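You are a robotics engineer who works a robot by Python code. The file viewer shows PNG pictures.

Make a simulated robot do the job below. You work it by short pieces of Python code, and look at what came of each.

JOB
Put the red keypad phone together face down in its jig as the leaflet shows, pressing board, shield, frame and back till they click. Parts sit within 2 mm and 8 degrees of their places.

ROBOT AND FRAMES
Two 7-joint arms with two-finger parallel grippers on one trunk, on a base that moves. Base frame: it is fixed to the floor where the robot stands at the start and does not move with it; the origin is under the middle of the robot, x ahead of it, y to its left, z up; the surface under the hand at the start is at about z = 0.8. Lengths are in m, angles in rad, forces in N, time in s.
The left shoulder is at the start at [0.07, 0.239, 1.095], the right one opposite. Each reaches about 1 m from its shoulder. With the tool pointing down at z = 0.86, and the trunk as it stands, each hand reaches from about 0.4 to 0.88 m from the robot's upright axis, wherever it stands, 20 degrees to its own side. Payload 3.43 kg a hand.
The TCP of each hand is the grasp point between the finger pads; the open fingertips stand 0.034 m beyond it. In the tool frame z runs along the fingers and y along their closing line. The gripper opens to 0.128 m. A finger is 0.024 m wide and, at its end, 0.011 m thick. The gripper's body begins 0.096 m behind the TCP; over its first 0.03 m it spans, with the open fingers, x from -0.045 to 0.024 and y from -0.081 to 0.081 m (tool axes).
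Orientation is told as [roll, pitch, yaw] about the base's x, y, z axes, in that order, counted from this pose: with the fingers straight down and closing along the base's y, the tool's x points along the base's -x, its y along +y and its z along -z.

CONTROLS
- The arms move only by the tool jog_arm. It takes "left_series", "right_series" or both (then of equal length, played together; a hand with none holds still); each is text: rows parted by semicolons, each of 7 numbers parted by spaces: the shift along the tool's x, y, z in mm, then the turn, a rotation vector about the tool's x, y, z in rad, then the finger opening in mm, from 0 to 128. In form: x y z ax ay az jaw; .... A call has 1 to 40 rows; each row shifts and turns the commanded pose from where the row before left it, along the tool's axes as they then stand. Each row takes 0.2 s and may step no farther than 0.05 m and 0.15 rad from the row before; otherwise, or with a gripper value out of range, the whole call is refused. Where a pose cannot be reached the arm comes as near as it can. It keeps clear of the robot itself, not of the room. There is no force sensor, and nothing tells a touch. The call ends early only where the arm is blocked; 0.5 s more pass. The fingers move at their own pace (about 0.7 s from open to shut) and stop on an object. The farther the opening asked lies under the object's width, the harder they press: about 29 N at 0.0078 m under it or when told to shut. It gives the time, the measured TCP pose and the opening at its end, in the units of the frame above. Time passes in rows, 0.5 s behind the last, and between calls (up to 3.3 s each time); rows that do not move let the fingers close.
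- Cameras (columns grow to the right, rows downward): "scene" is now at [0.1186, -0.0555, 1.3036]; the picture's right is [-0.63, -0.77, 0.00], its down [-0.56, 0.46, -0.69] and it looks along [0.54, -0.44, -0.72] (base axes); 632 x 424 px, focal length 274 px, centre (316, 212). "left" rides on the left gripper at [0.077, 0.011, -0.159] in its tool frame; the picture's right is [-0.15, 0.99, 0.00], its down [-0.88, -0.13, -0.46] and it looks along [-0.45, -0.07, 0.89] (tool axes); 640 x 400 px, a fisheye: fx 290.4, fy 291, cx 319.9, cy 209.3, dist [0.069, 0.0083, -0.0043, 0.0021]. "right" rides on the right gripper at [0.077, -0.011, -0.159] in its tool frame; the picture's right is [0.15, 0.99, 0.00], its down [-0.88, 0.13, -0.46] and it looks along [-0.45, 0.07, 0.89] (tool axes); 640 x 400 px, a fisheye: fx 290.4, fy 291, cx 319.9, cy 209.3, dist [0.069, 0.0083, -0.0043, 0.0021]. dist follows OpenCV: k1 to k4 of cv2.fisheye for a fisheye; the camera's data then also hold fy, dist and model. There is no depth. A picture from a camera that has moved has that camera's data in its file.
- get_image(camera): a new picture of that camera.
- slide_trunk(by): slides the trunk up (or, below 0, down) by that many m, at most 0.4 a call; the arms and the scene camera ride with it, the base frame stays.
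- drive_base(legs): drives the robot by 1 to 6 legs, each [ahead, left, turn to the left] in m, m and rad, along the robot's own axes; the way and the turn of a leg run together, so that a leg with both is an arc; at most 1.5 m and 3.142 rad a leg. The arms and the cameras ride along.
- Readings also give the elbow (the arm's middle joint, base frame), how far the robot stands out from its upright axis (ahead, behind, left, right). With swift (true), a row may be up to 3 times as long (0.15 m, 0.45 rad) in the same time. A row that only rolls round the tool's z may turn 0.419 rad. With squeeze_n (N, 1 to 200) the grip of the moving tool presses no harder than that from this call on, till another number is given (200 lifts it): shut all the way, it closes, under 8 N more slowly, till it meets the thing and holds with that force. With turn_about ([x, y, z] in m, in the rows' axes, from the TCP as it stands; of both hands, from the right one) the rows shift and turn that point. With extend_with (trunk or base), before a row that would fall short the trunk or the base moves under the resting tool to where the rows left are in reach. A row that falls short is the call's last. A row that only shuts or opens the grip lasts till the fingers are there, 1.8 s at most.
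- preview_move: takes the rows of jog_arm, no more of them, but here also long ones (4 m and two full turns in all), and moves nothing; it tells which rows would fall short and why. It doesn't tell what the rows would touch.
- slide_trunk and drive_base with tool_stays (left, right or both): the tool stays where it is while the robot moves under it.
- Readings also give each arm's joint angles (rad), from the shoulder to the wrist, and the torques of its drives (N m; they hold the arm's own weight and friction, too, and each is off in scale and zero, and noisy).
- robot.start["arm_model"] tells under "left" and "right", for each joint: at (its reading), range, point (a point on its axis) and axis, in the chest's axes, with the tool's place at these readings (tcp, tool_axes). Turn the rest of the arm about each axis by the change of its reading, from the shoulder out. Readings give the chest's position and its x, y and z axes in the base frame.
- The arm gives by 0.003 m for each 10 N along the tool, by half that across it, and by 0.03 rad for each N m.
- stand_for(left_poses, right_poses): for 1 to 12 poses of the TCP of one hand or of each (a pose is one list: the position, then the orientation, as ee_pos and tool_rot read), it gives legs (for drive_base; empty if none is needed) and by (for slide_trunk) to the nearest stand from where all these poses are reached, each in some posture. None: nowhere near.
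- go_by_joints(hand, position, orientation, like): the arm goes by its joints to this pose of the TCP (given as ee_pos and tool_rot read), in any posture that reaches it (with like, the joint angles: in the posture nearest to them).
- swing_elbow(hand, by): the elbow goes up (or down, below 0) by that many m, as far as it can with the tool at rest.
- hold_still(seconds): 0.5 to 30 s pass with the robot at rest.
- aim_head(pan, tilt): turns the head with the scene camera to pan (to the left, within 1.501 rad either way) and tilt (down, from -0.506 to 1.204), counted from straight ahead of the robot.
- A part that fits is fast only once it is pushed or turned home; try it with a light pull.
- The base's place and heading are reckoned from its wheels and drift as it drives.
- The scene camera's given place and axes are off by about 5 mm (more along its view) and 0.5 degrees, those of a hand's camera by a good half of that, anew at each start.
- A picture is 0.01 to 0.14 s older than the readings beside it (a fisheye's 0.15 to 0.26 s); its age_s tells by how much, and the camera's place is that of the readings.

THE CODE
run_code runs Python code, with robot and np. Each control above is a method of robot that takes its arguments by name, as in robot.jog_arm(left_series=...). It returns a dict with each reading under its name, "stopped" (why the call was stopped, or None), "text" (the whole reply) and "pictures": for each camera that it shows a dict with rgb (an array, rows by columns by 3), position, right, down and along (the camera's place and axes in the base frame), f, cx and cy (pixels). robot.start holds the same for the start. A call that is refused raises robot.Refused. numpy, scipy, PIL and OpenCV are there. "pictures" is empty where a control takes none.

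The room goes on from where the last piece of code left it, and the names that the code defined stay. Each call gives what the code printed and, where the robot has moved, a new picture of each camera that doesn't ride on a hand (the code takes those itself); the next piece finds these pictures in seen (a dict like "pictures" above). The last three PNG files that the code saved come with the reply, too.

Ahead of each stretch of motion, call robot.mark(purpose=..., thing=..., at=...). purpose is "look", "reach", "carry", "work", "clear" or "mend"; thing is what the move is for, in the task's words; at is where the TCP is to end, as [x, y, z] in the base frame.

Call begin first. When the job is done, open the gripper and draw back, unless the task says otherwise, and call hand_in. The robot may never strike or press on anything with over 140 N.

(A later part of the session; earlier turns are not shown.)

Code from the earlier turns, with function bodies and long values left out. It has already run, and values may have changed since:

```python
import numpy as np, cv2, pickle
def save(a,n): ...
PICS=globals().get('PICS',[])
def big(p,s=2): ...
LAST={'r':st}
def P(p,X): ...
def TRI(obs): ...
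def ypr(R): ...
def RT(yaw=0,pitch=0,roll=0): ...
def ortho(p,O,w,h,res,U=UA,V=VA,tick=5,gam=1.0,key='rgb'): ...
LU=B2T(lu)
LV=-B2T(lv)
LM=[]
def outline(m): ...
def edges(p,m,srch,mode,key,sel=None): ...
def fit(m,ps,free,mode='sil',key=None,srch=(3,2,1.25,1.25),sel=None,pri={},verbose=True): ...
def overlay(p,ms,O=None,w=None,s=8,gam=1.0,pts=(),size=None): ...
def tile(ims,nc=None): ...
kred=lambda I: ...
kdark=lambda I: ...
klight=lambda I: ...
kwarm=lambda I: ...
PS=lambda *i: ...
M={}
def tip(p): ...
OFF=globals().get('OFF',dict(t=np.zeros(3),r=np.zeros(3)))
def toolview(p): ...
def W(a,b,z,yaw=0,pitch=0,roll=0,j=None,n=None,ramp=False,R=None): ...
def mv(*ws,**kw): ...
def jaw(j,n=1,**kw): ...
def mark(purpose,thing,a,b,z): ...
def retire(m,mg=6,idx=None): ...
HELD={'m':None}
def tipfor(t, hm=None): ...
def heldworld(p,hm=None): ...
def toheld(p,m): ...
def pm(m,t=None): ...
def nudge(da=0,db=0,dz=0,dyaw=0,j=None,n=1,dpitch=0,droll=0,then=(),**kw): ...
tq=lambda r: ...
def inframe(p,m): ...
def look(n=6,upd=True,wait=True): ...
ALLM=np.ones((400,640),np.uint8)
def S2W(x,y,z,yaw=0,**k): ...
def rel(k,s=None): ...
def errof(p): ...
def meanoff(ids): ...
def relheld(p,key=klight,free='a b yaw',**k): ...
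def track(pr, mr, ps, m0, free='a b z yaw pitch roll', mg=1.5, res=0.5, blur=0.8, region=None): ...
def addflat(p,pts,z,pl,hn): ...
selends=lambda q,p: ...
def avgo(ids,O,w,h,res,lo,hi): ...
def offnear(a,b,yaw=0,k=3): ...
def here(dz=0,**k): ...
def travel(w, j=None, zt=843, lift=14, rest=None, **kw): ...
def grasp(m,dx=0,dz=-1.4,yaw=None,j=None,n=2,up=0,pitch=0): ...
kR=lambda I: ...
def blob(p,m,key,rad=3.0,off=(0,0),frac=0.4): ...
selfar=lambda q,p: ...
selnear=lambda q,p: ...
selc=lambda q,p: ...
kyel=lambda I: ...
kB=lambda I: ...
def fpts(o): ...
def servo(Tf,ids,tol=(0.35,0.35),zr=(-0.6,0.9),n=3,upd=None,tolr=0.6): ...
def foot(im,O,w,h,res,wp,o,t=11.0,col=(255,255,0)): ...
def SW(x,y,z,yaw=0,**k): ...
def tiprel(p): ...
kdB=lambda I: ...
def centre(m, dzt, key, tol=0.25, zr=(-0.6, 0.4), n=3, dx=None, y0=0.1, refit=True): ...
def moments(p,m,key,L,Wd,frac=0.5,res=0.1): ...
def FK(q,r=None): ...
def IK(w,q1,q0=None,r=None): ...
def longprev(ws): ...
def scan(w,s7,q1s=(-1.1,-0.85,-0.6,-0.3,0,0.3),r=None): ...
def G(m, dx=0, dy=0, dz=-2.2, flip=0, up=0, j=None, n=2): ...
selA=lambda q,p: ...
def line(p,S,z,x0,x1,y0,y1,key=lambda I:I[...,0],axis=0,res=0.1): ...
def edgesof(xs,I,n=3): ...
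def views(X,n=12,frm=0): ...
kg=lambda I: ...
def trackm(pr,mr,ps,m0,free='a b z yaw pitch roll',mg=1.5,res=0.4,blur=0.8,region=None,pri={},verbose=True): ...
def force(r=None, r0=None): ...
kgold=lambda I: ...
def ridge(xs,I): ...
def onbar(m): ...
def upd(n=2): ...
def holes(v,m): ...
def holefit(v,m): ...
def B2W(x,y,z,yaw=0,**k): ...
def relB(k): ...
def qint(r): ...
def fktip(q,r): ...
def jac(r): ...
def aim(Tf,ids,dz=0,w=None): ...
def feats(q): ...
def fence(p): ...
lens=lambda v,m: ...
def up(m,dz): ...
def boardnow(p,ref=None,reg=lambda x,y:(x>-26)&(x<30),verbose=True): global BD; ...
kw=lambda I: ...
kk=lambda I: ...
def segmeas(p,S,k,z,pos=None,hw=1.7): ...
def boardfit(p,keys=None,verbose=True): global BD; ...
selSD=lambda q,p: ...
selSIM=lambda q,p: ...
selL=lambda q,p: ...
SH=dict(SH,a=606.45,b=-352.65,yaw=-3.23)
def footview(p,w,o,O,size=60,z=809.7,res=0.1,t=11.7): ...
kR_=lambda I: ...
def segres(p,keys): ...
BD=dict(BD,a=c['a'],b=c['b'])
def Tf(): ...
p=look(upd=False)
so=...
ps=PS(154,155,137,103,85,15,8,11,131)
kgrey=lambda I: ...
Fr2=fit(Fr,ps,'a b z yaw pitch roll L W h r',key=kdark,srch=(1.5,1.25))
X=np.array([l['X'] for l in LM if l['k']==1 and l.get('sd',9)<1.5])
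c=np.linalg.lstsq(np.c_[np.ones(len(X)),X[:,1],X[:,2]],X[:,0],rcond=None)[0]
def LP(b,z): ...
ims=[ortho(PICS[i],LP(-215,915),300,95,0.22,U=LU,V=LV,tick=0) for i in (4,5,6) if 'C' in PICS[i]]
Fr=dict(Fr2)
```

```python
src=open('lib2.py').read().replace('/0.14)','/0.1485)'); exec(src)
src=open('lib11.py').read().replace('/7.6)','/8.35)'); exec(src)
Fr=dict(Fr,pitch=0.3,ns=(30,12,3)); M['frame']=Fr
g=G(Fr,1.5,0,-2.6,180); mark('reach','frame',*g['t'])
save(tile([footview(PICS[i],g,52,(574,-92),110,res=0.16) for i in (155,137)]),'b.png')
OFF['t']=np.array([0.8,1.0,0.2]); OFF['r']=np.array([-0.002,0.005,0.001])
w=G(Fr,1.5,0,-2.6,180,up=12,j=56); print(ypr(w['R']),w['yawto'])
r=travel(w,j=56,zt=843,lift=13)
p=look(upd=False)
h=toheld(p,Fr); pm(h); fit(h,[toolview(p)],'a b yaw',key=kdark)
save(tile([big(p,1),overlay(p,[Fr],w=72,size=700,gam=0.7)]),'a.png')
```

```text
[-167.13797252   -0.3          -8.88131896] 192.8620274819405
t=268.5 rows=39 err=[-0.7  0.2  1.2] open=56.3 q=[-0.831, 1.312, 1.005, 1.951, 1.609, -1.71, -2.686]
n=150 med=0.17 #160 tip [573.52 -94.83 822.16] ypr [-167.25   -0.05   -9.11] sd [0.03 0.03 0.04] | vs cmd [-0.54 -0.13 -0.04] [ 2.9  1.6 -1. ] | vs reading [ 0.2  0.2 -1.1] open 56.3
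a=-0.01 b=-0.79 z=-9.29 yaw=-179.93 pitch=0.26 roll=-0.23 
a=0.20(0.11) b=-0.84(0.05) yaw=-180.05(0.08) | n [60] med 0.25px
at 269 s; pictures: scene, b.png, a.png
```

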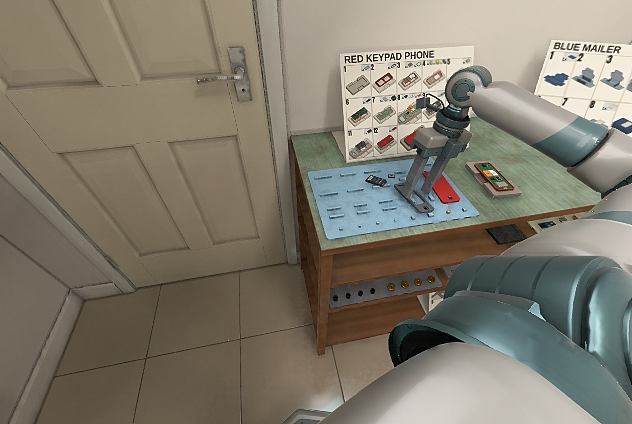

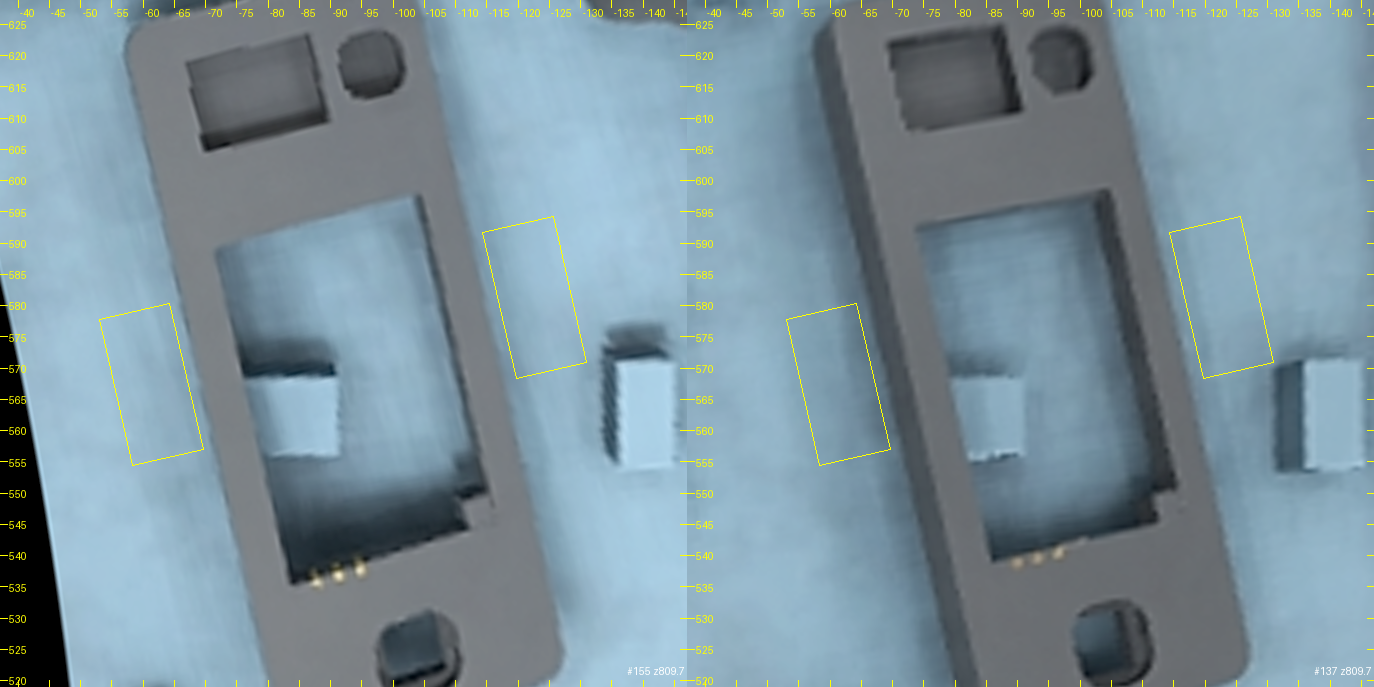

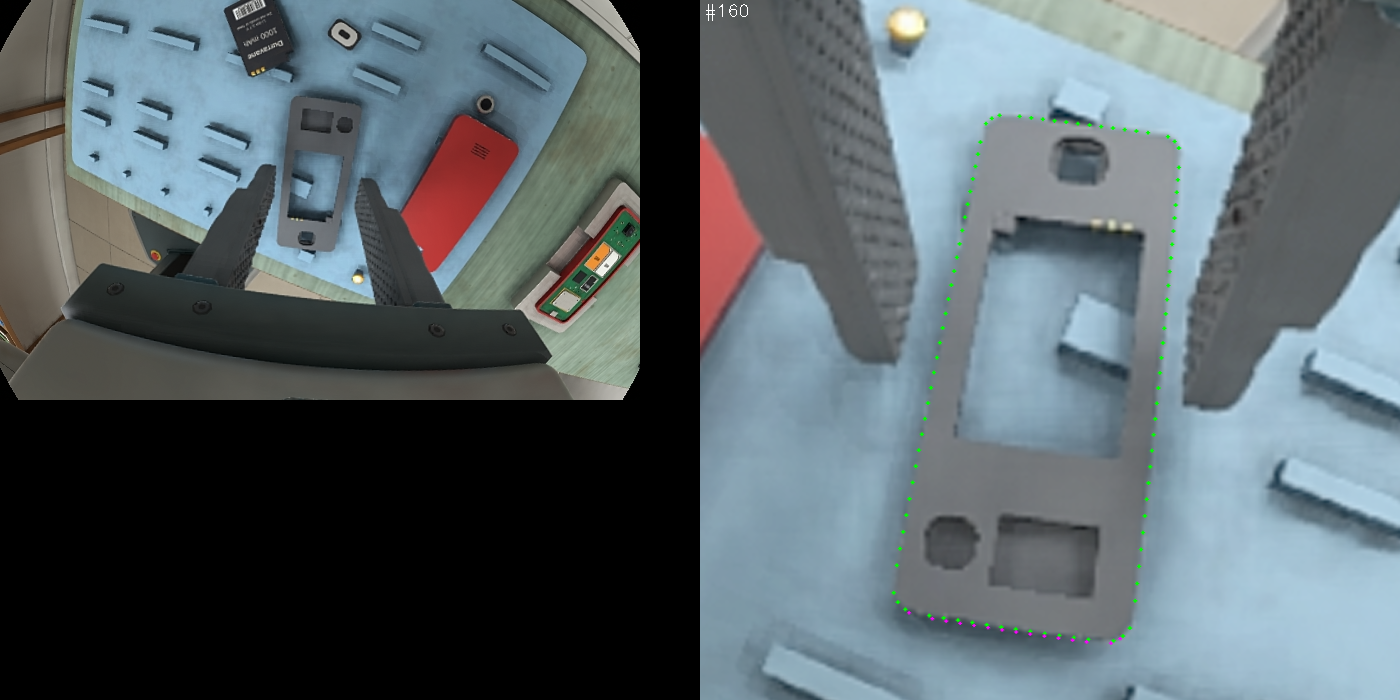

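```python
Fr=fit(Fr,ps+[p,p],'a b z yaw pitch roll L W h r',key=kdark,srch=(1.5,1.25))
for y in (13.2,9.6,6.0):
    obs=[]
    for i in (155,154,137,85,103,160):
        v=inframe(PICS[i],Fr); c=blob(v,dict(a=-32.4,b=y,z=0),kred,rad=1.6); obs.append((v,P(v,c)))
    print(TRI(obs)[0])
bay=dict(a=-4.5,b=0,z=0,L=53.6,W=34.6,h=0,r=0.1,yaw=0,ns=(14,10,1))
vs=[inframe(PICS[i],Fr) for i in (154,155,137,85,103,15,8,160)]
def selbay(q,p):
    n=np.where(abs(q[:,0])>26.5,np.sign(q[:,0])*((q[:,0]-4.5)-p['C'][0]),np.sign(q[:,1])*(q[:,1]-p['C'][1]))
    return (n<0)&~((q[:,0]<-20)&(q[:,1]<-10))
bay=fit(bay,vs,'a b z yaw L W pitch roll',key=lambda I:-kred(I),mode='top',sel=selbay,srch=(1.5,1.25),pri=dict(z=.3,pitch=.3,roll=.5))
OFF['t'],OFF['r']=errof(p); OFF['t']=OFF['t']+[0.2,0.2,0.1]
mv(G(Fr,1.5,0.1,-2.7,180,up=4,n=1,j=52),G(Fr,1.5,0.1,-2.7,180,n=1,j=52)); p=look(upd=False)
h=toheld(p,Fr); pm(h); h=fit(h,[toolview(p)],'a b yaw',key=kdark)
```

```text
a=573.02(0.04) b=-92.64(0.02) z=813.10(0.06) yaw=12.84(0.02) pitch=0.29(0.05) roll=8.96(0.12) L=117.52(0.09) W=47.63(0.04) h=6.29(0.12) r=5.48(0.11) | n [77, 79, 85, 86, 92, 74, 74, 68, 52, 62, 62] med 0.20px
[-32.33  13.05  -0.38]
[-32.32   9.47  -0.24]
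[-32.41   5.84  -0.27]
a=-4.66(0.06) b=-0.06(0.04) z=-0.03(0.14) yaw=0.11(0.13) L=53.34(0.11) W=34.49(0.10) pitch=-0.28(0.29) roll=-0.13(0.37) | n [15, 16, 12, 13, 17, 17, 13, 10] med 0.09px
t=269.8 rows=2 err=[-0.3  0.4  0.9] open=52.8 q=[-0.805, 1.316, 0.956, 1.953, 1.595, -1.698, -2.677]
n=131 med=0.21 #161 tip [574.48 -91.51 810.19] ypr [-167.25   -0.37   -8.67] sd [0.02 0.03 0.04] | vs cmd [-0.21  0.38 -0.19] [-2.4  1.9 -2.6] | vs reading [ 0.1 -0.1 -0.7] open 52.8
a=1.69 b=0.34 z=2.98 yaw=-179.89 pitch=-0.06 roll=0.29 
a=1.86(0.10) b=0.29(0.05) yaw=-179.94(0.07) | n [53] med 0.19px
at 270 s; pictures: scene
```

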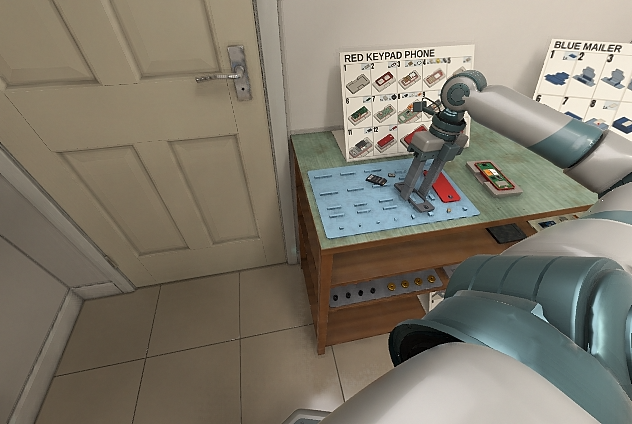

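```python
r=jaw(0,squeeze_n=12)
p=look(upd=False); h=toheld(p,Fr); pm(h); h=fit(dict(h,b=0.1),[toolview(p)],'a b yaw',key=kdark)
ht=trackm(PICS[161],Fr,[toolview(p)],h,free='a b z yaw pitch',mg=2,region=lambda x,y:(x>24)|(x<-31.5)&(abs(x+48)>7))
save(tile([overlay(toolview(p),[h],w=70,size=700,gam=0.7)]),'a.png')
```

```text
t=271.2 open=46.5 stopped=None
n=132 med=0.17 #162 tip [574.23 -91.67 810.41] ypr [-167.28   -0.5    -8.75] sd [0.02 0.03 0.04] | vs cmd [-0.46  0.22  0.03] [-1.4  4.4 -3.2] | vs reading [ 0.4 -0.4 -1.5] open 46.4
a=1.43 b=0.27 z=2.75 yaw=-179.84 pitch=-0.19 roll=0.20 
a=2.43(0.09) b=0.24(0.05) yaw=-180.00(0.08) | n [49] med 0.20px
track rms 0.29 n 12210 a=1.90 b=0.28 z=3.34 yaw=-179.99 pitch=-0.10 roll=0.20
at 272 s; pictures: scene, a.png
```

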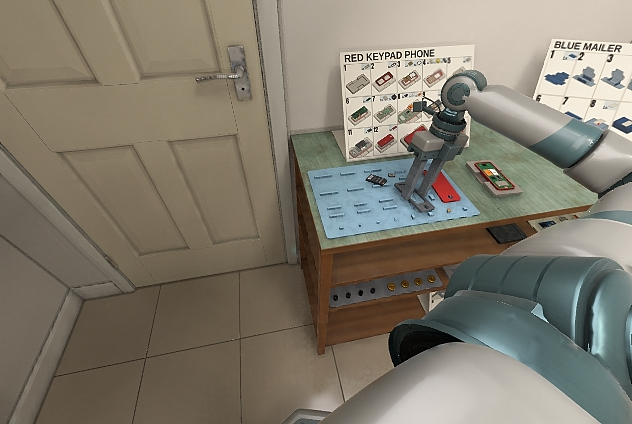

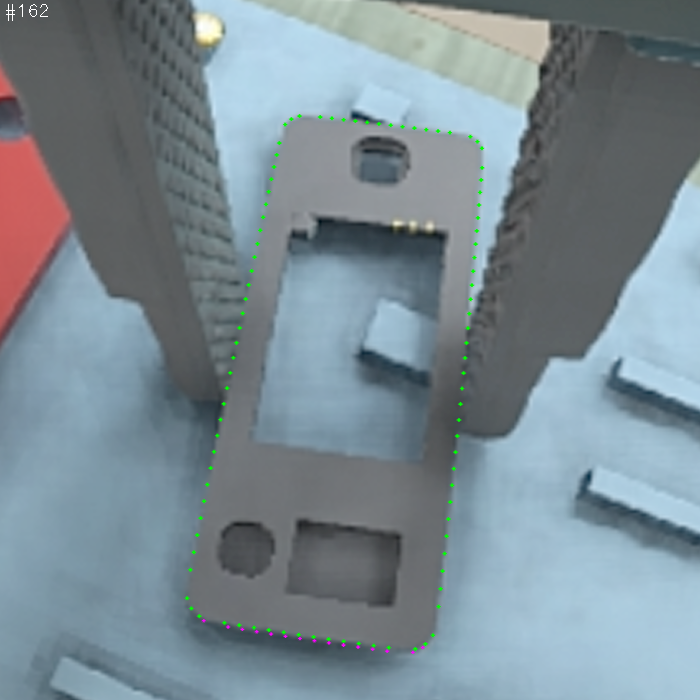

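```python
HELD['m']=dict(ht,roll=0.1); HREF=p; retire(Fr,mg=3)
s2=fit(SH,PS(134,135,141,145,149,153),'a b yaw',key=kred); SH=dict(SH,a=s2['a'],b=s2['b'],yaw=s2['yaw'],z=fit(SH,PS(134,135,141,145,149,153,160),'a b z yaw',key=kred)['z'] and SH['z'])
def Tf(zt=1.6): return tipfor(S2W(0,0,zt+HELD['m']['z'],180))
x,R=Tf(); print(x,ypr(R)); mark('carry','frame',*x)
e=[errof(PICS[i]) for i in (104,105,106,141,142,144)]; OFF['t']=np.mean([q[0] for q in e],0); OFF['r']=np.mean([q[1] for q in e],0); print(OFF)
y0=ypr(here()['R'])[0]%360
r=travel(W(*(x+[0,0,7.0]),R=R),zt=845,lift=20,yawfrom=y0)
p=look(upd=False); tiprel(p); rel(heldworld(p))
ht2=trackm(toolview(HREF),HELD['m'],[toolview(p)],HELD['m'],free='a b z yaw pitch',mg=2,region=lambda x,y:(x>24)|(x<-31.5)&(abs(x+48)>7))
save(tile([overlay(p,[heldworld(p),SH],O=tip(p)[0],w=72,size=900,gam=0.7)]),'a.png')
```

```text
a=606.44(0.02) b=-352.69(0.01) yaw=-3.26(0.03) | n [98, 98, 54, 58, 97, 96] med 0.11px
a=606.43(0.02) b=-352.67(0.01) z=818.06(0.04) yaw=-3.27(0.03) | n [98, 98, 54, 58, 97, 96, 91] med 0.13px
[ 604.5366024  -352.85006182  819.87777702] [-3.27489431 -0.09736747  0.10001894]
{'t': array([0.72185757, 0.18455027, 0.39931245]), 'r': array([-0.00238603,  0.00415884, -0.00028759])}
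t=277.9 rows=28 err=[2.  1.2 2.3] open=46.4 q=[-0.724, 1.23, 1.157, 1.396, 1.234, -1.902, 0.028]
n=297 med=0.07 #163 tip [ 604.32 -351.84  827.58] ypr [-2.95 -0.14 -0.07] sd [0.02 0.02 0.02] | vs cmd [0.51 1.19 1.1 ] [-5.3  3.6  5.3] | vs reading [-1.2  0.6 -1.1] open 46.4
tip in shell frame [-2.16  0.72  9.3 ]
in shell frame [-0.27  1.01 12.64] yaw -179.68 pitch 0.04 roll 0.17
track rms 0.49 n 12210 a=1.79 b=0.38 z=3.34 yaw=-179.99 pitch=-0.22 roll=0.10
at 278 s; pictures: scene, a.png
```

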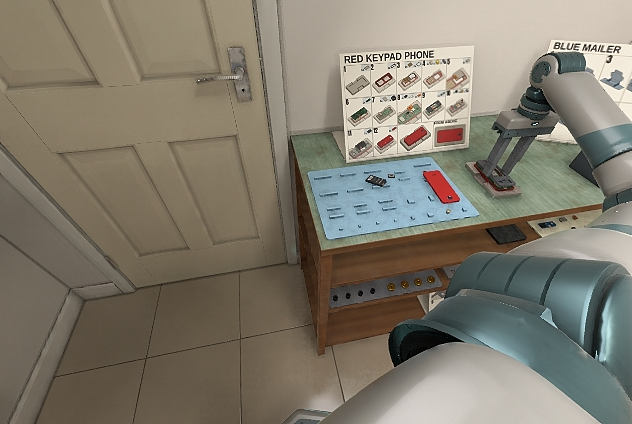

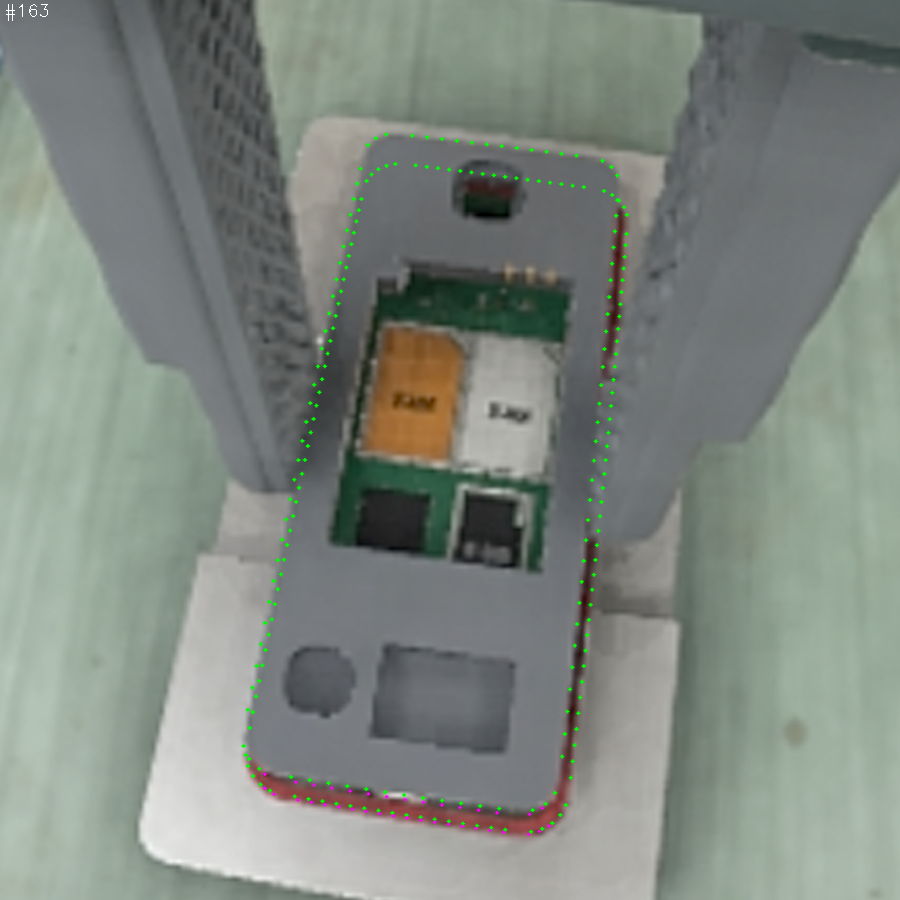

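```python
hw=heldworld(p)
v=dict(p,mask=ALLM)
print('frame near edge (own frame, +x is the near end)',edgesof(*line(v,hw,0,55,62,6,17,key=kred),2),edgesof(*line(v,hw,0,55,62,6,17,key=lambda I:I[...,2]),2),edgesof(*line(v,hw,0,55,62,-17,-6,key=lambda I:I[...,2]),2))
print('frame far edge',edgesof(*line(v,hw,0,-62,-55,-15,15,key=klight),1))
print('shell near edge',edgesof(*line(v,SH,0,-64,-58,-17,17,key=kred),2),edgesof(*line(v,SH,0,-64,-59,-17,17,key=lambda I:I[...,2]),1), edgesof(*line(PICS[145],SH,0,-64,-59,-17,17,key=lambda I:I[...,2]),1))
for x0,x1 in ((25,50),(-52,-42)):
    print('sides',x0,edgesof(*line(v,hw,0,x0,x1,21,26,key=klight,axis=1),2),edgesof(*line(v,hw,0,x0,x1,-26,-21,key=klight,axis=1),2))
print('bay',edgesof(*line(v,hw,0,19,25,-16,16,key=lambda I:I[...,2]),1),edgesof(*line(v,hw,0,-22,-18,15,20,key=lambda I:I[...,2],axis=1),1))
# the same edges on the mat, seen from nearly above
for i in (155,160,161):
    print(i,inframe(PICS[i],Fr)['C'].round(),edgesof(*line(PICS[i],Fr,0,55,62,-15,15,key=kred),1),edgesof(*line(PICS[i],Fr,0,-62,-55,8,17,key=kred),1),edgesof(*line(PICS[i],Fr,0,25,50,21,26,key=kred,axis=1),1),edgesof(*line(PICS[i],Fr,0,25,50,-26,-21,key=kred,axis=1),1),'bay',edgesof(*line(PICS[i],Fr,0,19,25,-12,16,key=kred),1))
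save(tile([ortho(inframe(v,hw),np.array([0,0,0.]),60,130,0.11,tick=2,gam=0.75)]),'a.png')
```

```text
frame near edge (own frame, +x is the near end) [(60.0, 41.0), (61.6, -20.0)] [(58.7, -58.0), (60.0, 12.0)] [(58.9, -49.0), (61.7, 19.0)]
frame far edge [(-58.8, -29.0)]
shell near edge [(-61.4, 34.0), (-59.0, -37.0)] [(-61.7, -87.0)] [(-62.1, -93.0)]
sides 25 [(24.0, -68.0), (25.2, 65.0)] [(-23.6, -46.0), (-22.2, 3.0)]
sides -52 [(24.2, -24.0), (25.3, 33.0)] [(-25.8, -2.0), (-23.5, -25.0)]
bay [(21.9, 64.0)] [(17.0, 36.0)]
155 [ 63.  39. 172.] [(58.8, -8.0)] [(-58.7, 21.0)] [(24.0, -23.0)] [(-23.7, 19.0)] bay [(22.1, 22.0)]
160 [ 76.   7. 195.] [(58.7, -7.0)] [(-58.7, 17.0)] [(23.8, -18.0)] [(-23.7, 14.0)] bay [(22.0, 15.0)]
161 [ 78.   9. 183.] [(58.5, -7.0)] [(-58.7, 19.0)] [(23.7, -18.0)] [(-23.6, 15.0)] bay [(22.0, 18.0)]
at 278 s; pictures: a.png
```

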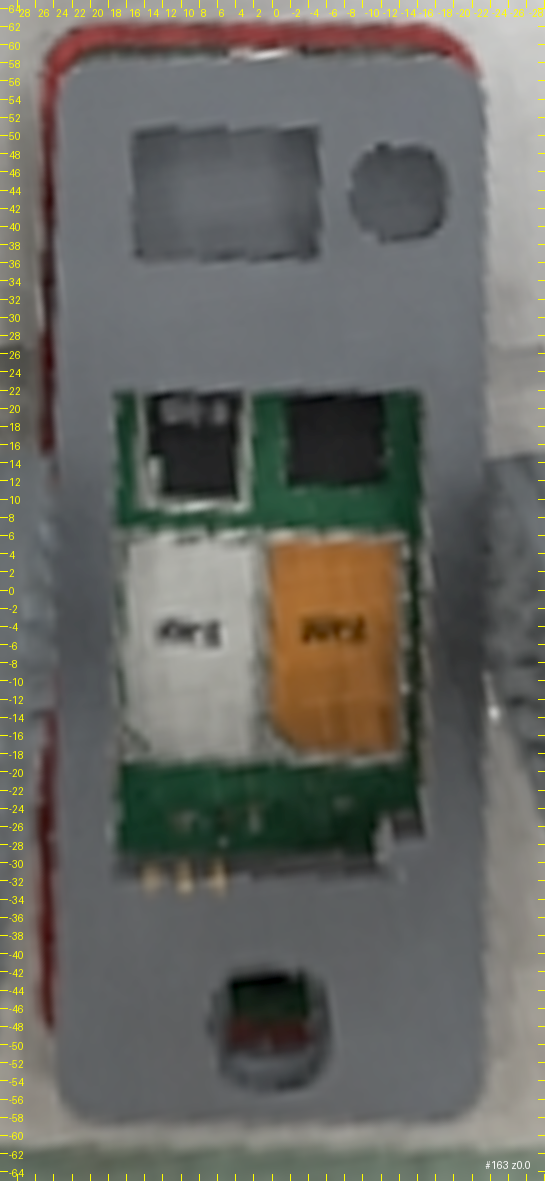

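```python
HELD['m']=dict(HELD['m'],a=2.02,b=0.14,pitch=-0.15)
ids=[163]; e=errof(p); OFF['t']=e[0]*0.7+0.3*OFF['t']; OFF['r']=e[1]*0.8+0.2*OFF['r']
x,R=Tf(4.1); mv(W(*x,R=R)); p=look(upd=False); tiprel(p); rel(heldworld(p)); ids.append(p['idx'])
def ssides(p):
    v=dict(p,mask=ALLM); kb=lambda I:I[...,2]
    return [edgesof(*line(v,SH,0,x0,x1,y0,y1,key=kred,axis=1),2) for x0,x1 in ((-50,-25),(42,52)) for y0,y1 in ((22,28.5),(-28.5,-22))]
print(ssides(p))
```

```text
t=279.0 rows=1 err=[-0.6  2.2  1.9] open=46.4 q=[-0.719, 1.227, 1.145, 1.384, 1.237, -1.892, 0.026]
n=301 med=0.08 #164 tip [ 604.36 -352.78  821.81] ypr [-3.46 -0.09  0.45] sd [0.02 0.02 0.02] | vs cmd [0.5  0.81 0.33] [1.5 4.3 1. ] | vs reading [ 0.4 -0.3 -1.7] open 46.4
tip in shell frame [-2.08 -0.22  3.53]
in shell frame [-0.07 -0.11  6.87] yaw 179.81 pitch -0.06 roll -0.35
[[(24.6, 24.0), (26.5, -18.0)], [(-26.0, 12.0), (-24.2, -19.0)], [(24.3, 22.0), (26.5, -15.0)], [(-26.3, 7.0), (-24.1, -13.0)]]
at 280 s; pictures: scene
```

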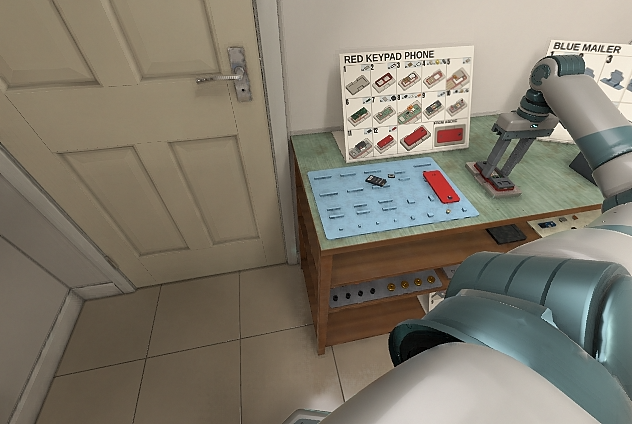

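```python
mark('clear','frame',604.4,-352.8,821.8)
jaw(52); hm=HELD['m']; HELD['m']=None; HP164=p
p=look(upd=False); tiprel(p)
regF=lambda x,y:(x>20)|(x<-31.5)&(abs(x+48)>7)
f=trackm(dict(toolview(HP164)),hm,[p],S2W(0,0,4.1,180,L=117,W=47,h=6.3,r=5.4),mg=2,region=regF); rel(f)
s2=fit(SH,[p],'a b yaw',key=kred)
save(tile([ortho(inframe(p,SH),np.array([0,0,4.0]),62,132,0.12,tick=2,gam=0.75)]),'a.png')
```

```text
t=280.6 open=52.2 stopped=None
n=292 med=0.07 #165 tip [ 603.84 -352.93  821.83] ypr [-3.46 -0.46  0.44] sd [0.02 0.02 0.02] | vs cmd [-0.02  0.66  0.35] [ 0.9 -2.   1. ] | vs reading [ 0.9 -1.3 -1.5] open 52.2
tip in shell frame [-2.59 -0.4   3.55]
track rms 0.24 n 13310 a=606.23 b=-352.80 z=823.63 yaw=176.71 pitch=0.05 roll=-0.16 
in shell frame [-0.21 -0.12  5.35] yaw 179.97 pitch 0.05 roll -0.16
a=606.29(0.05) b=-352.39(0.05) yaw=-3.13(0.07) | n [66] med 0.21px
at 281 s; pictures: scene, a.png
```

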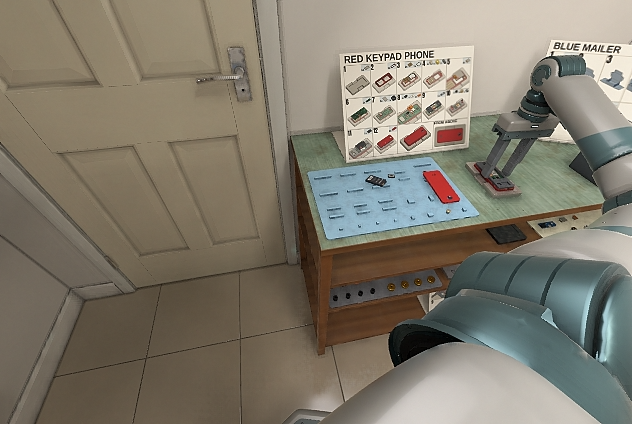

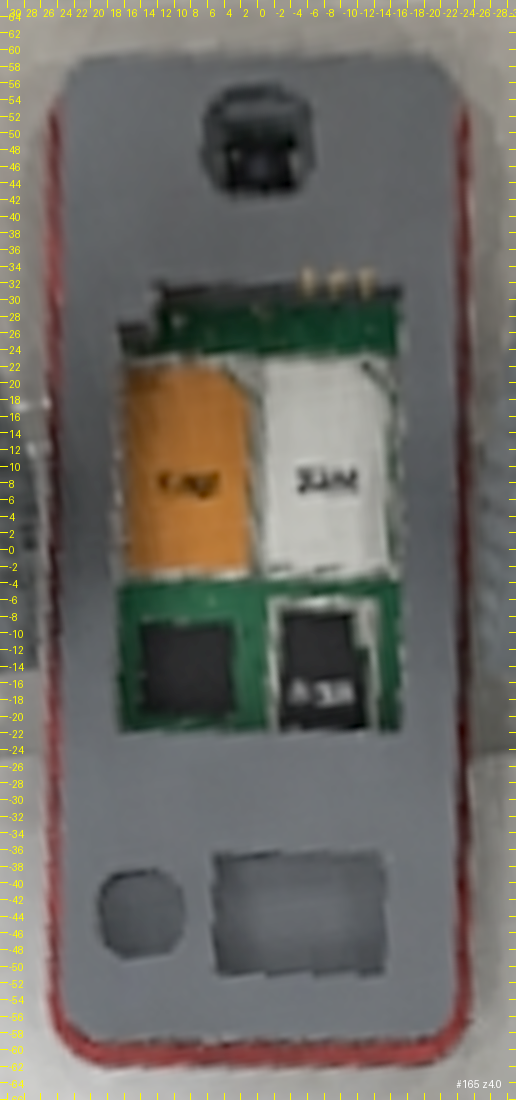

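```python
FREF=(p,dict(f)); f0=dict(f); r0=LAST['r']
c=S2W(0,0,0); mark('work','frame',c['a'],c['b'],822.5)
OFF['t']=np.array([0.3,0.7,0.35]); OFF['r']=errof(p)[1]; R=RT(-3.3)
mv(W(c['a'],c['b'],826.3,R=R,n=1)); jaw(31,squeeze_n=200)
mv(W(c['a'],c['b'],823.4,R=R,n=1),W(c['a'],c['b'],815.2,R=R,n=4))
p=look(upd=False); p['contact']=True; tiprel(p); print(force(None,r0))
f=trackm(*FREF,[p],f0,mg=2,region=regF); rel(f)
```

```text
t=282.0 rows=1 err=[1.6 2.5 2.9] open=52.2 q=[-0.717, 1.241, 1.141, 1.379, 1.237, -1.899, 0.031]
t=282.5 open=31.4 stopped=None
t=283.8 rows=5 err=[1.1 1.1 9.6] open=31.4 q=[-0.771, 1.25, 1.161, 1.375, 1.264, -1.869, 0.038]
n=295 med=0.07 #166 tip [ 607.02 -352.07  822.46] ypr [-3.47 -0.01 -0.13] sd [0.02 0.02 0.02] | vs cmd [0.88 1.31 7.61] [-1.4 -2.  -1.9] | vs reading [-0.1  0.2 -1.9] open 31.4
tip in shell frame [0.54 0.64 4.18]
[-0.7 -3.2 17.1]
track rms 0.33 n 11964 a=605.60 b=-352.42 z=824.57 yaw=176.97 pitch=-1.57 roll=3.08 
in shell frame [-0.86  0.21  6.29] yaw -179.76 pitch -1.57 roll 3.08
at 284 s; pictures: scene
```

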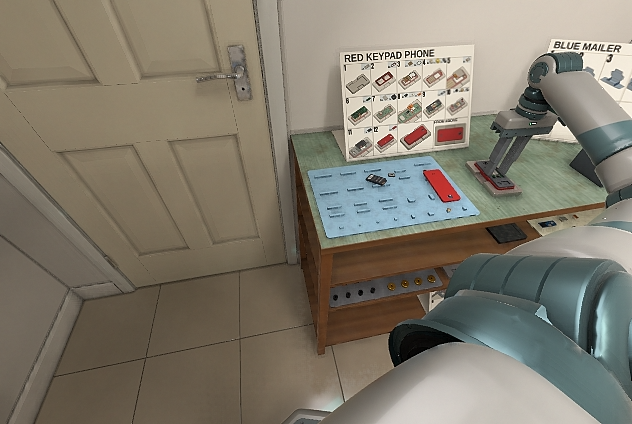

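```python
mark('clear','frame',c['a'],c['b'],827)
nudge(0.3,0.3,7.2,n=2,then=[(0,0,4.5,None,1)]); jaw(52)
p=look(upd=False); tiprel(p)
f=trackm(*FREF,[p],f0,mg=2,region=regF); rel(f)
f=trackm(*FREF,[p],f0,mg=2,free='a b z yaw',region=regF); rel(f)
s2=fit(SH,[p],'a b yaw',key=kred,sel=lambda q,p:q[:,0]<45)
save(tile([ortho(inframe(q,SH),np.array([0,0,4.0]),62,132,0.12,tick=2,gam=0.75) for q in (FREF[0],p)]),'a.png')
```

```text
t=285.4 rows=3 err=[1.3 1.1 2.1] open=31.4 q=[-0.766, 1.251, 1.173, 1.379, 1.26, -1.89, 0.04]
t=285.9 open=52.1 stopped=None
n=297 med=0.07 #167 tip [ 607.15 -351.84  827.03] ypr [-3.48  0.35  0.05] sd [0.02 0.02 0.03] | vs cmd [0.71 1.25 0.48] [ 2.2  4.1 -2.1] | vs reading [-0.7  0.4 -1.4] open 52.1
tip in shell frame [0.66 0.89 8.75]
track rms 0.36 n 12852 a=605.79 b=-352.38 z=824.34 yaw=177.13 pitch=-1.47 roll=1.77 
in shell frame [-0.67  0.27  6.05] yaw -179.61 pitch -1.47 roll 1.77
track rms 0.42 n 12852 a=606.19 b=-352.31 z=822.97 yaw=177.08 pitch=0.05 roll=-0.16 
in shell frame [-0.28  0.36  4.69] yaw -179.66 pitch 0.05 roll -0.16
a=606.36(0.05) b=-352.39(0.05) yaw=-3.16(0.08) | n [75] med 0.19px
at 286 s; pictures: scene, a.png
```

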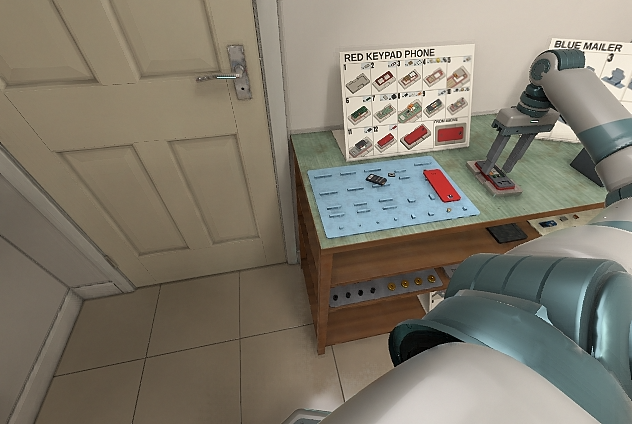

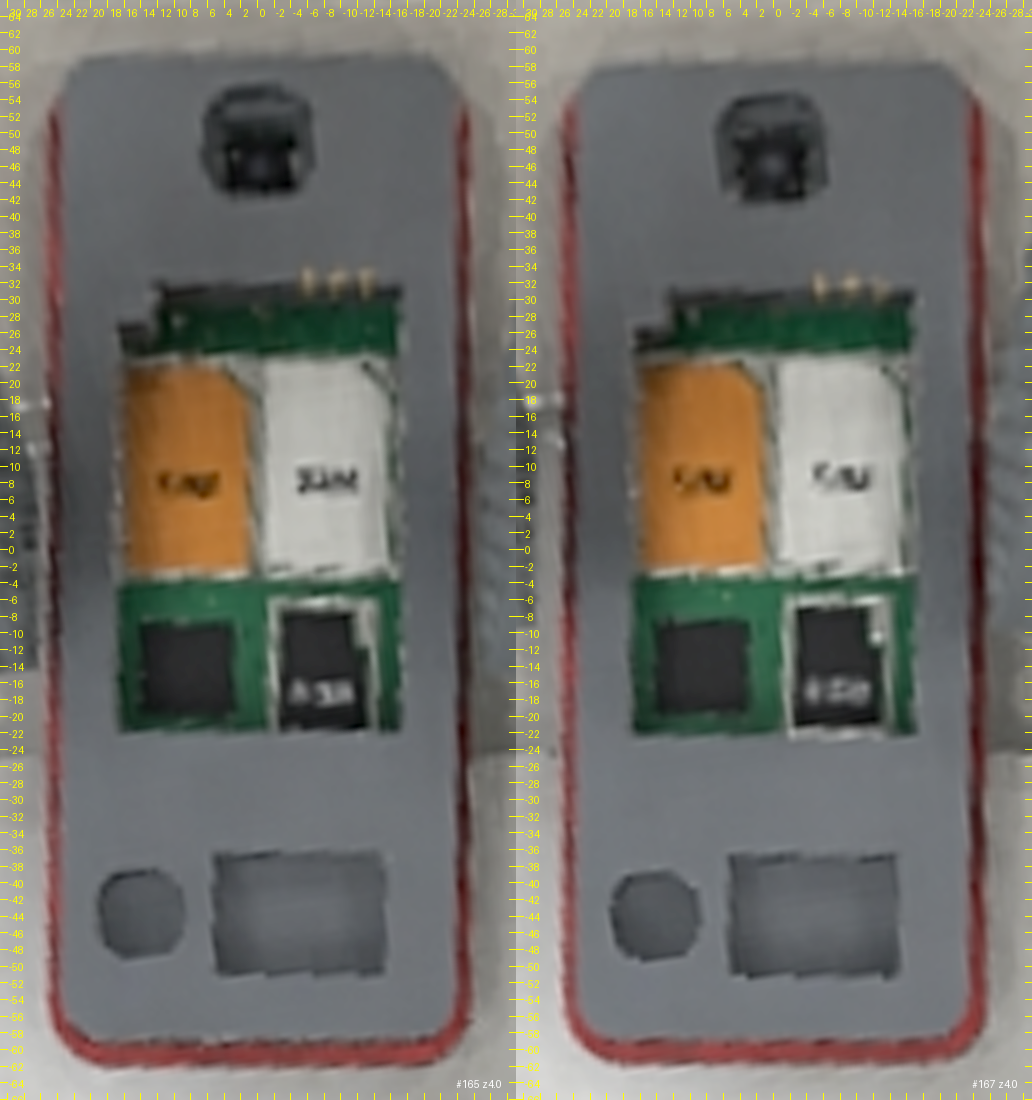

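```python
regF=lambda x,y:(x>27)|(x<-36)&((abs(x+48)>6.3)|(abs(y)>6.3))
f=trackm(*FREF,[p],dict(f0,z=f0['z']-1.3),mg=2,region=regF,free='a b z yaw'); rel(f)
def fedges(q,F):
    return dict(far=edgesof(*line(q,F,0,-62,-55,-15,15,key=klight),1),spkN=edgesof(*line(q,F,0,49,53.5,-3,13,key=klight),1),spkF=edgesof(*line(q,F,0,34,39,-3,13,key=klight),1),bayN=edgesof(*line(q,F,0,19,25,-16,-3,key=lambda I:I[...,2]),1),bayF=edgesof(*line(q,F,0,-34,-29.5,-10,3,key=klight),1))
print(fedges(FREF[0],f0)); print(fedges(p,dict(f,z=f0['z']-1.45,a=f0['a']+0.07)))
for X in ([673,-177,805],[506,-157,813],[674,-75,806]): print([(v[1],v[0]) for v in views(X,9)])
ims=[overlay(PICS[i],[],O=[673,-177,805],w=18,size=330,gam=0.8) for i in (154,160,111,103,91)]+[overlay(PICS[i],[],O=[506,-157,812],w=14,size=330,gam=0.8) for i in (85,154,160,103,131)]+[overlay(PICS[i],[],O=[674,-75,806],w=18,size=330,gam=0.8) for i in (154,160,111,100,85)]
save(tile(ims,5),'a.png')
```

```text
track rms 0.3 n 12616 a=606.17 b=-352.47 z=822.40 yaw=176.78 pitch=0.05 roll=-0.16 
in shell frame [-0.29  0.2   4.12] yaw -179.96 pitch 0.05 roll -0.16
{'far': [(-58.8, -24.0)], 'spkN': [(51.0, 42.0)], 'spkF': [(36.4, -38.0)], 'bayN': [(22.0, 54.0)], 'bayF': [(-31.2, -34.0)]}
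{'far': [(-58.9, -24.0)], 'spkN': [(51.0, 46.0)], 'spkF': [(36.4, -36.0)], 'bayN': [(22.1, 55.0)], 'bayF': [(-31.2, -30.0)]}
[(161, 208), (155, 218), (112, 262), (76, 282), (88, 284), (78, 287), (138, 292), (52, 293), (22, 295)]
[(78, 186), (15, 229), (103, 234), (155, 235), (132, 240), (160, 250), (76, 251), (57, 264), (22, 267)]
[(155, 188), (161, 190), (112, 215), (102, 235), (138, 243), (14, 281), (78, 285), (8, 289), (11, 292)]
at 286 s; pictures: a.png
```

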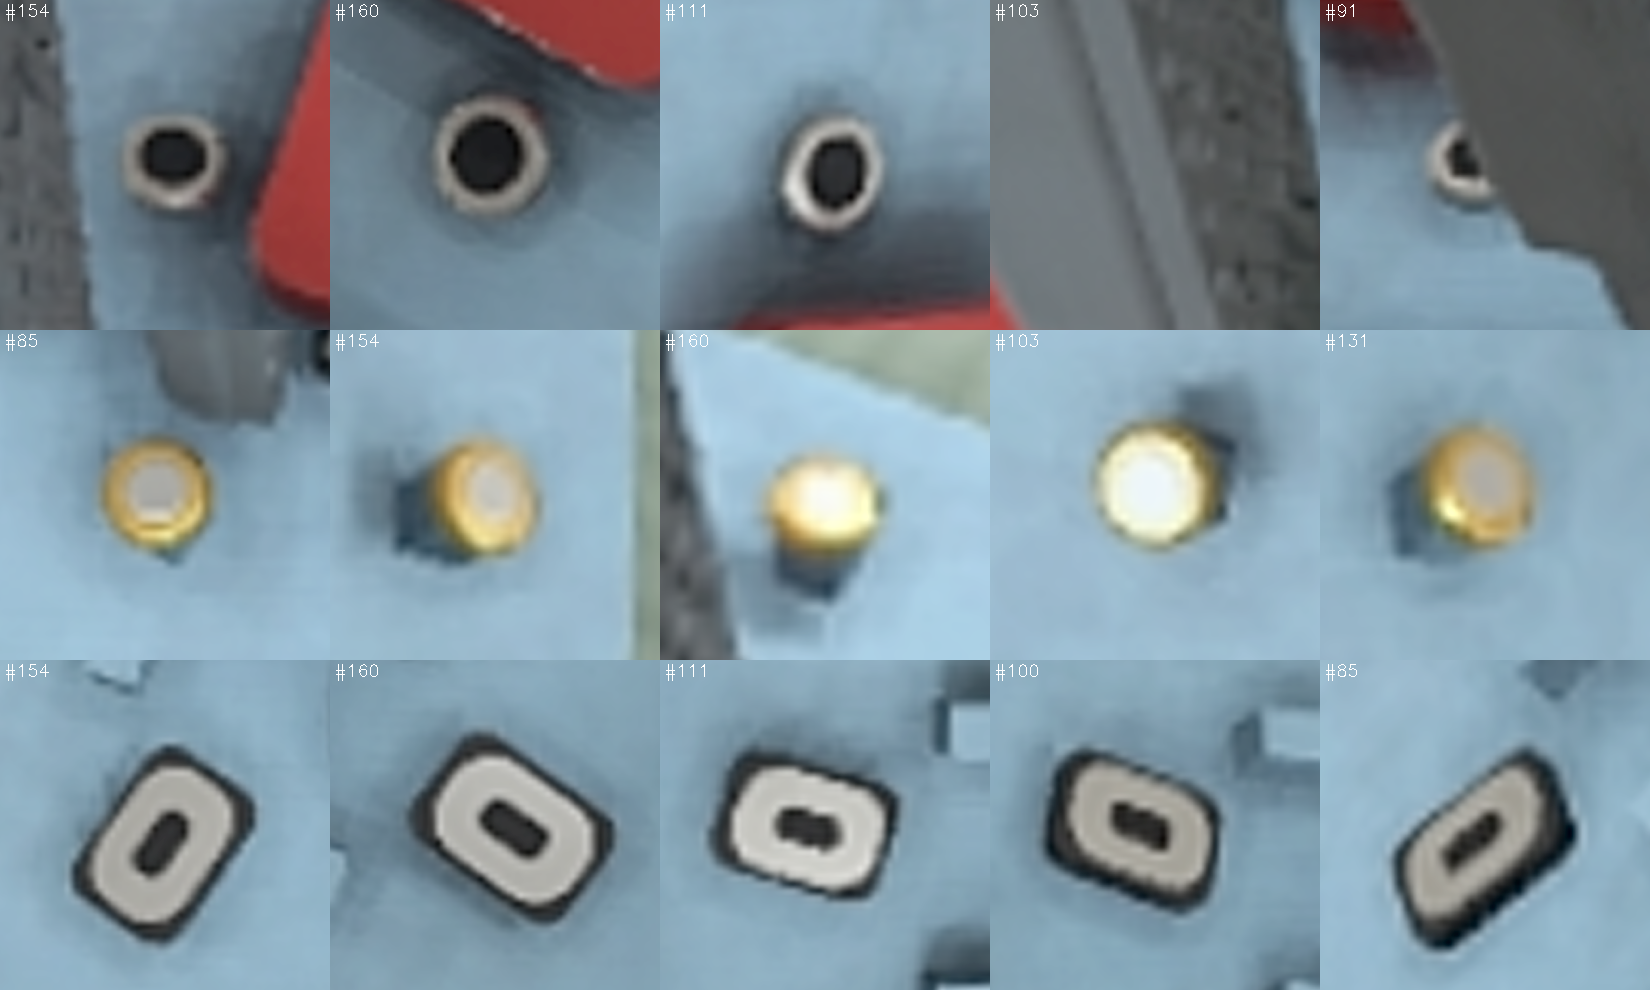

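```python
FD=dict(f,z=SH['z']+4.0,pitch=0,roll=0,yaw=f['yaw']-180); 
def disc(m,D): return dict(m,L=D,W=D,r=D/2-0.01,ns=(0,0,5),al=0.5,yaw=0)
def fitdisc(m,ps,free='a b z',key=None,mode='sil',Ds=None,**k):
    best=None
    for D in Ds:
        mm=fit(disc(m,D),ps,free,key=key,mode=mode,verbose=False,**k); E=[edges(q,mm,1.25,mode,key) for q in ps]; top,bot,*_=outline(mm)
        r=np.concatenate([(((P(q,np.where(ub[:,None],bot,top))-uv)*n).sum(1))[ok] for q,(ub,uv,n,ok) in zip(ps,E)]); c=np.mean(np.minimum(np.abs(r),0.8))
        if best is None or c<best[0]: best=(c,mm)
    print(f"D={best[1]['L']:.1f} h={best[1].get('h',0):.2f} res {best[0]:.2f}",end=' '); pm(best[1]); return best[1]
psL=PS(154,155,160,161,111,112,76,88,85,137)
Lc=fitdisc(dict(a=673,b=-177,z=805,h=0),psL,key=kdark,mode='top',Ds=np.arange(7,9.1,0.25),srch=(2,1.25))
Ln=fitdisc(dict(Lc,h=2),psL,'a b z h',key=kwarm,Ds=np.arange(11.5,13.3,0.25),srch=(2,1.25))
psV=PS(85,78,15,103,154,155,131,160,76)
Vb=fitdisc(dict(a=506,b=-157,z=812.5,h=2.7),psV,'a b z h',key=kwarm,Ds=np.arange(9,10.8,0.25),srch=(2,1.25))
psS=PS(154,155,160,161,111,100,137,14,85)
Sp=fit(dict(a=673,b=-74.5,z=806.5,L=20,W=14,h=3.5,r=3,yaw=78,ns=(8,4,2)),psS,'a b z yaw L W h r',key=kdark,srch=(3,2,1.25,1.25))
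Sp1=fit(dict(Sp,L=17.5,W=12,r=4.5,h=0),psS,'a b z yaw L W r',key=klight,mode='top',srch=(1.5,1.25))
psB=PS(154,160,161,137,131,103,111,85,76,88)
Bk=dict(a=600,b=-187,z=813,L=121.4,W=51.8,h=5,r=7,yaw=-1,pitch=-4,roll=0,ns=(30,12,3))
Bk=fit(Bk,psB,'a b z yaw pitch roll',key=kred,srch=(7,4,2)); Bk=fit(Bk,psB,'a b z yaw pitch roll L W h r',key=kred,srch=(2,1.25,1.25))
save(tile([overlay(q,[Bk,Ln],w=80,size=520,gam=0.7) for q in PS(154,160,137,111,85,88)],3),'a.png')
```

```text
D=8.0 h=0.00 res 0.13 a=672.36 b=-177.73 z=806.17 yaw=0.00 pitch=0.00 roll=0.00 
D=12.8 h=1.05 res 0.23 a=672.08 b=-177.80 z=805.61 yaw=0.00 pitch=0.00 roll=0.00 
D=9.8 h=1.92 res 0.15 a=506.80 b=-156.78 z=812.54 yaw=0.00 pitch=0.00 roll=0.00 
a=673.67(0.02) b=-73.03(0.02) z=806.30(0.08) yaw=75.31(0.31) L=19.77(0.06) W=13.96(0.05) h=3.17(0.12) r=3.49(0.11) | n [32, 32, 32, 32, 32, 32, 32, 32, 32] med 0.08px
a=673.66(0.02) b=-73.01(0.02) z=805.98(0.05) yaw=75.74(0.51) L=17.14(0.06) W=11.69(0.04) r=5.05(0.10) | n [32, 32, 32, 32, 32, 32, 32, 32, 32] med 0.07px
a=598.28(0.03) b=-186.08(0.04) z=813.96(0.03) yaw=-0.15(0.04) pitch=-3.65(0.05) roll=0.62(0.11) | n [67, 64, 65, 96, 51, 49, 74, 43, 96, 90] med 0.28px
a=598.33(0.02) b=-185.86(0.02) z=814.42(0.06) yaw=-0.10(0.03) pitch=-3.47(0.04) roll=-0.03(0.08) L=121.56(0.05) W=50.93(0.09) h=6.94(0.13) r=7.29(0.13) | n [67, 63, 65, 96, 51, 49, 75, 43, 96, 91] med 0.18px
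at 286 s; pictures: a.png
```

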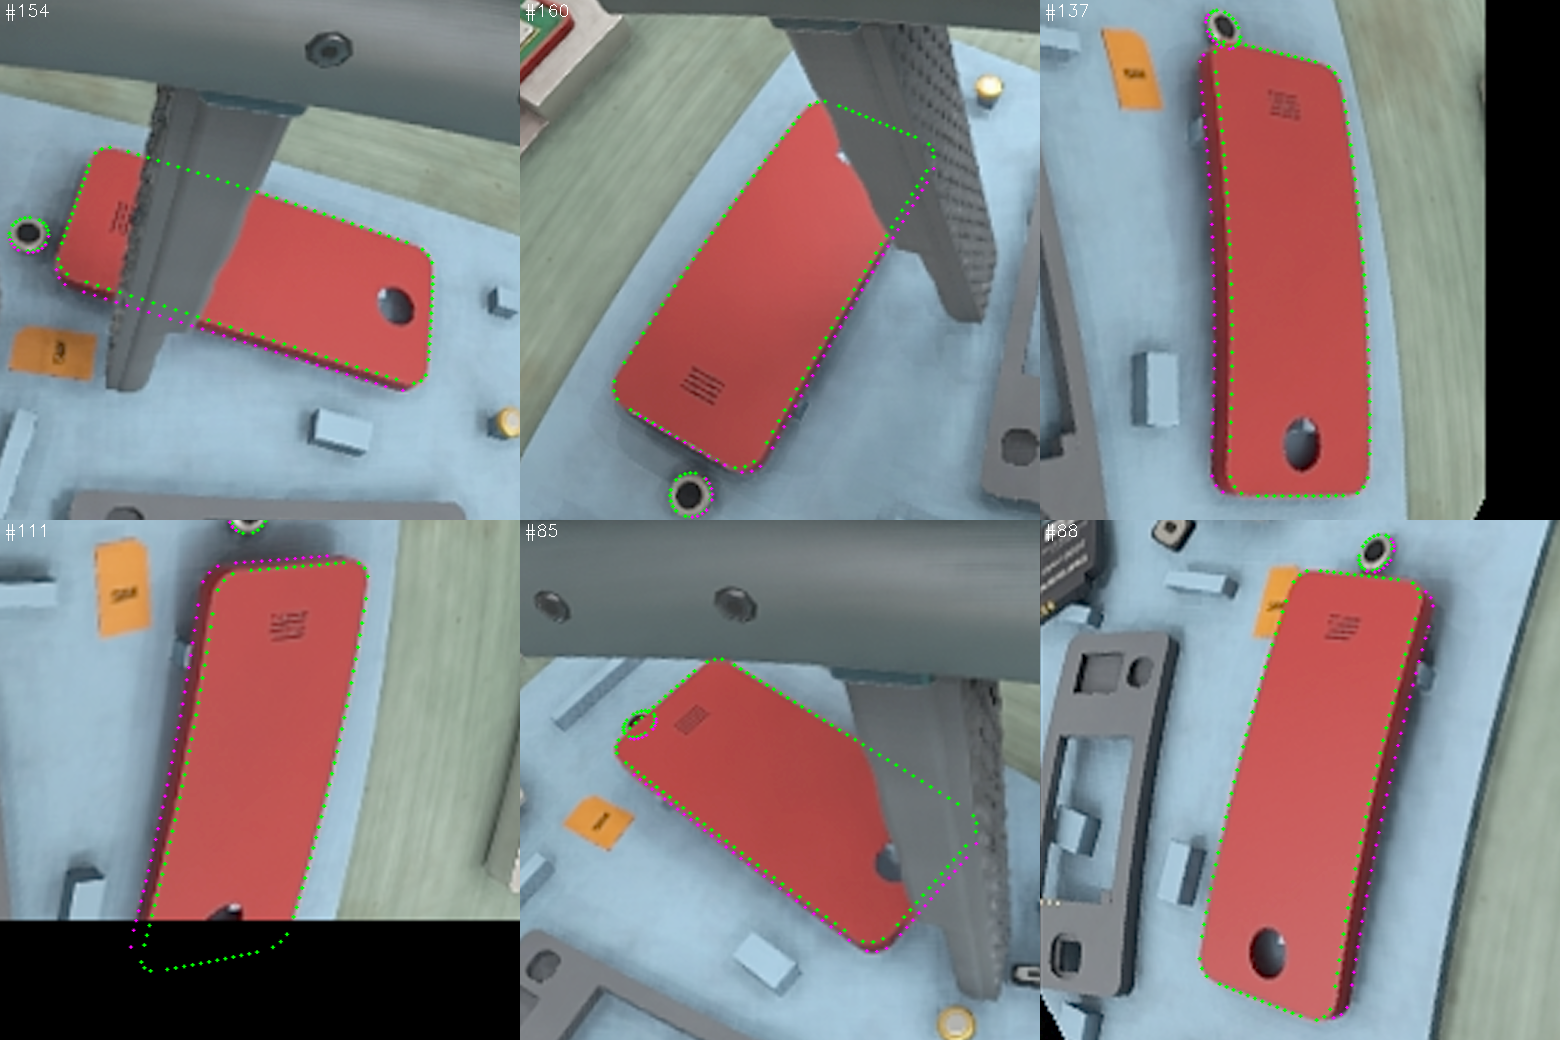

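```python
Ln=disc(dict(a=672.3,b=-177.75,z=806.1,h=3.1),12.5); M.update(lens=Ln,vib=Vb,spk=Sp,back=Bk)
g=G(Ln,3.8,0,-2.1); mark('reach','lens ring',*g['t'])
save(tile([footview(PICS[i],g,17,(672,-178),60,z=812) for i in (161,111)]),'b.png')
OFF['t']=np.array([0.6,1.0,0.7]); OFF['r']=np.array([-0.001,0.003,0])
r=travel(G(Ln,3.8,0,-2.1,up=16),j=19,zt=843,lift=10)
p=look(upd=False)
h=toheld(p,Ln); pm(h); fit(disc(dict(h,h=0),8.0),[toolview(p)],'a b',key=kdark,mode='top')
save(tile([big(p,1),overlay(p,[Ln,Bk],w=34,size=600)]),'a.png')
```

```text
t=288.8 rows=9 err=[-0.4  1.4  0.9] open=19.1 q=[-0.777, 1.489, 0.859, 1.58, 1.51, -1.649, 0.442]
n=135 med=0.16 #168 tip [ 674.62 -178.78  819.4 ] ypr [-0.24 -0.17 -0.02] sd [0.02 0.04 0.05] | vs cmd [-0.88 -0.03  0.1 ] [-1.4  0.  -4.2] | vs reading [-0.4 -1.1 -1.6] open 19.1
a=-2.36 b=1.02 z=-13.29 yaw=0.24 pitch=0.17 roll=0.02 
a=-2.24(0.08) b=1.09(0.07) | n [20] med 0.06px
at 289 s; pictures: scene, b.png, a.png
```

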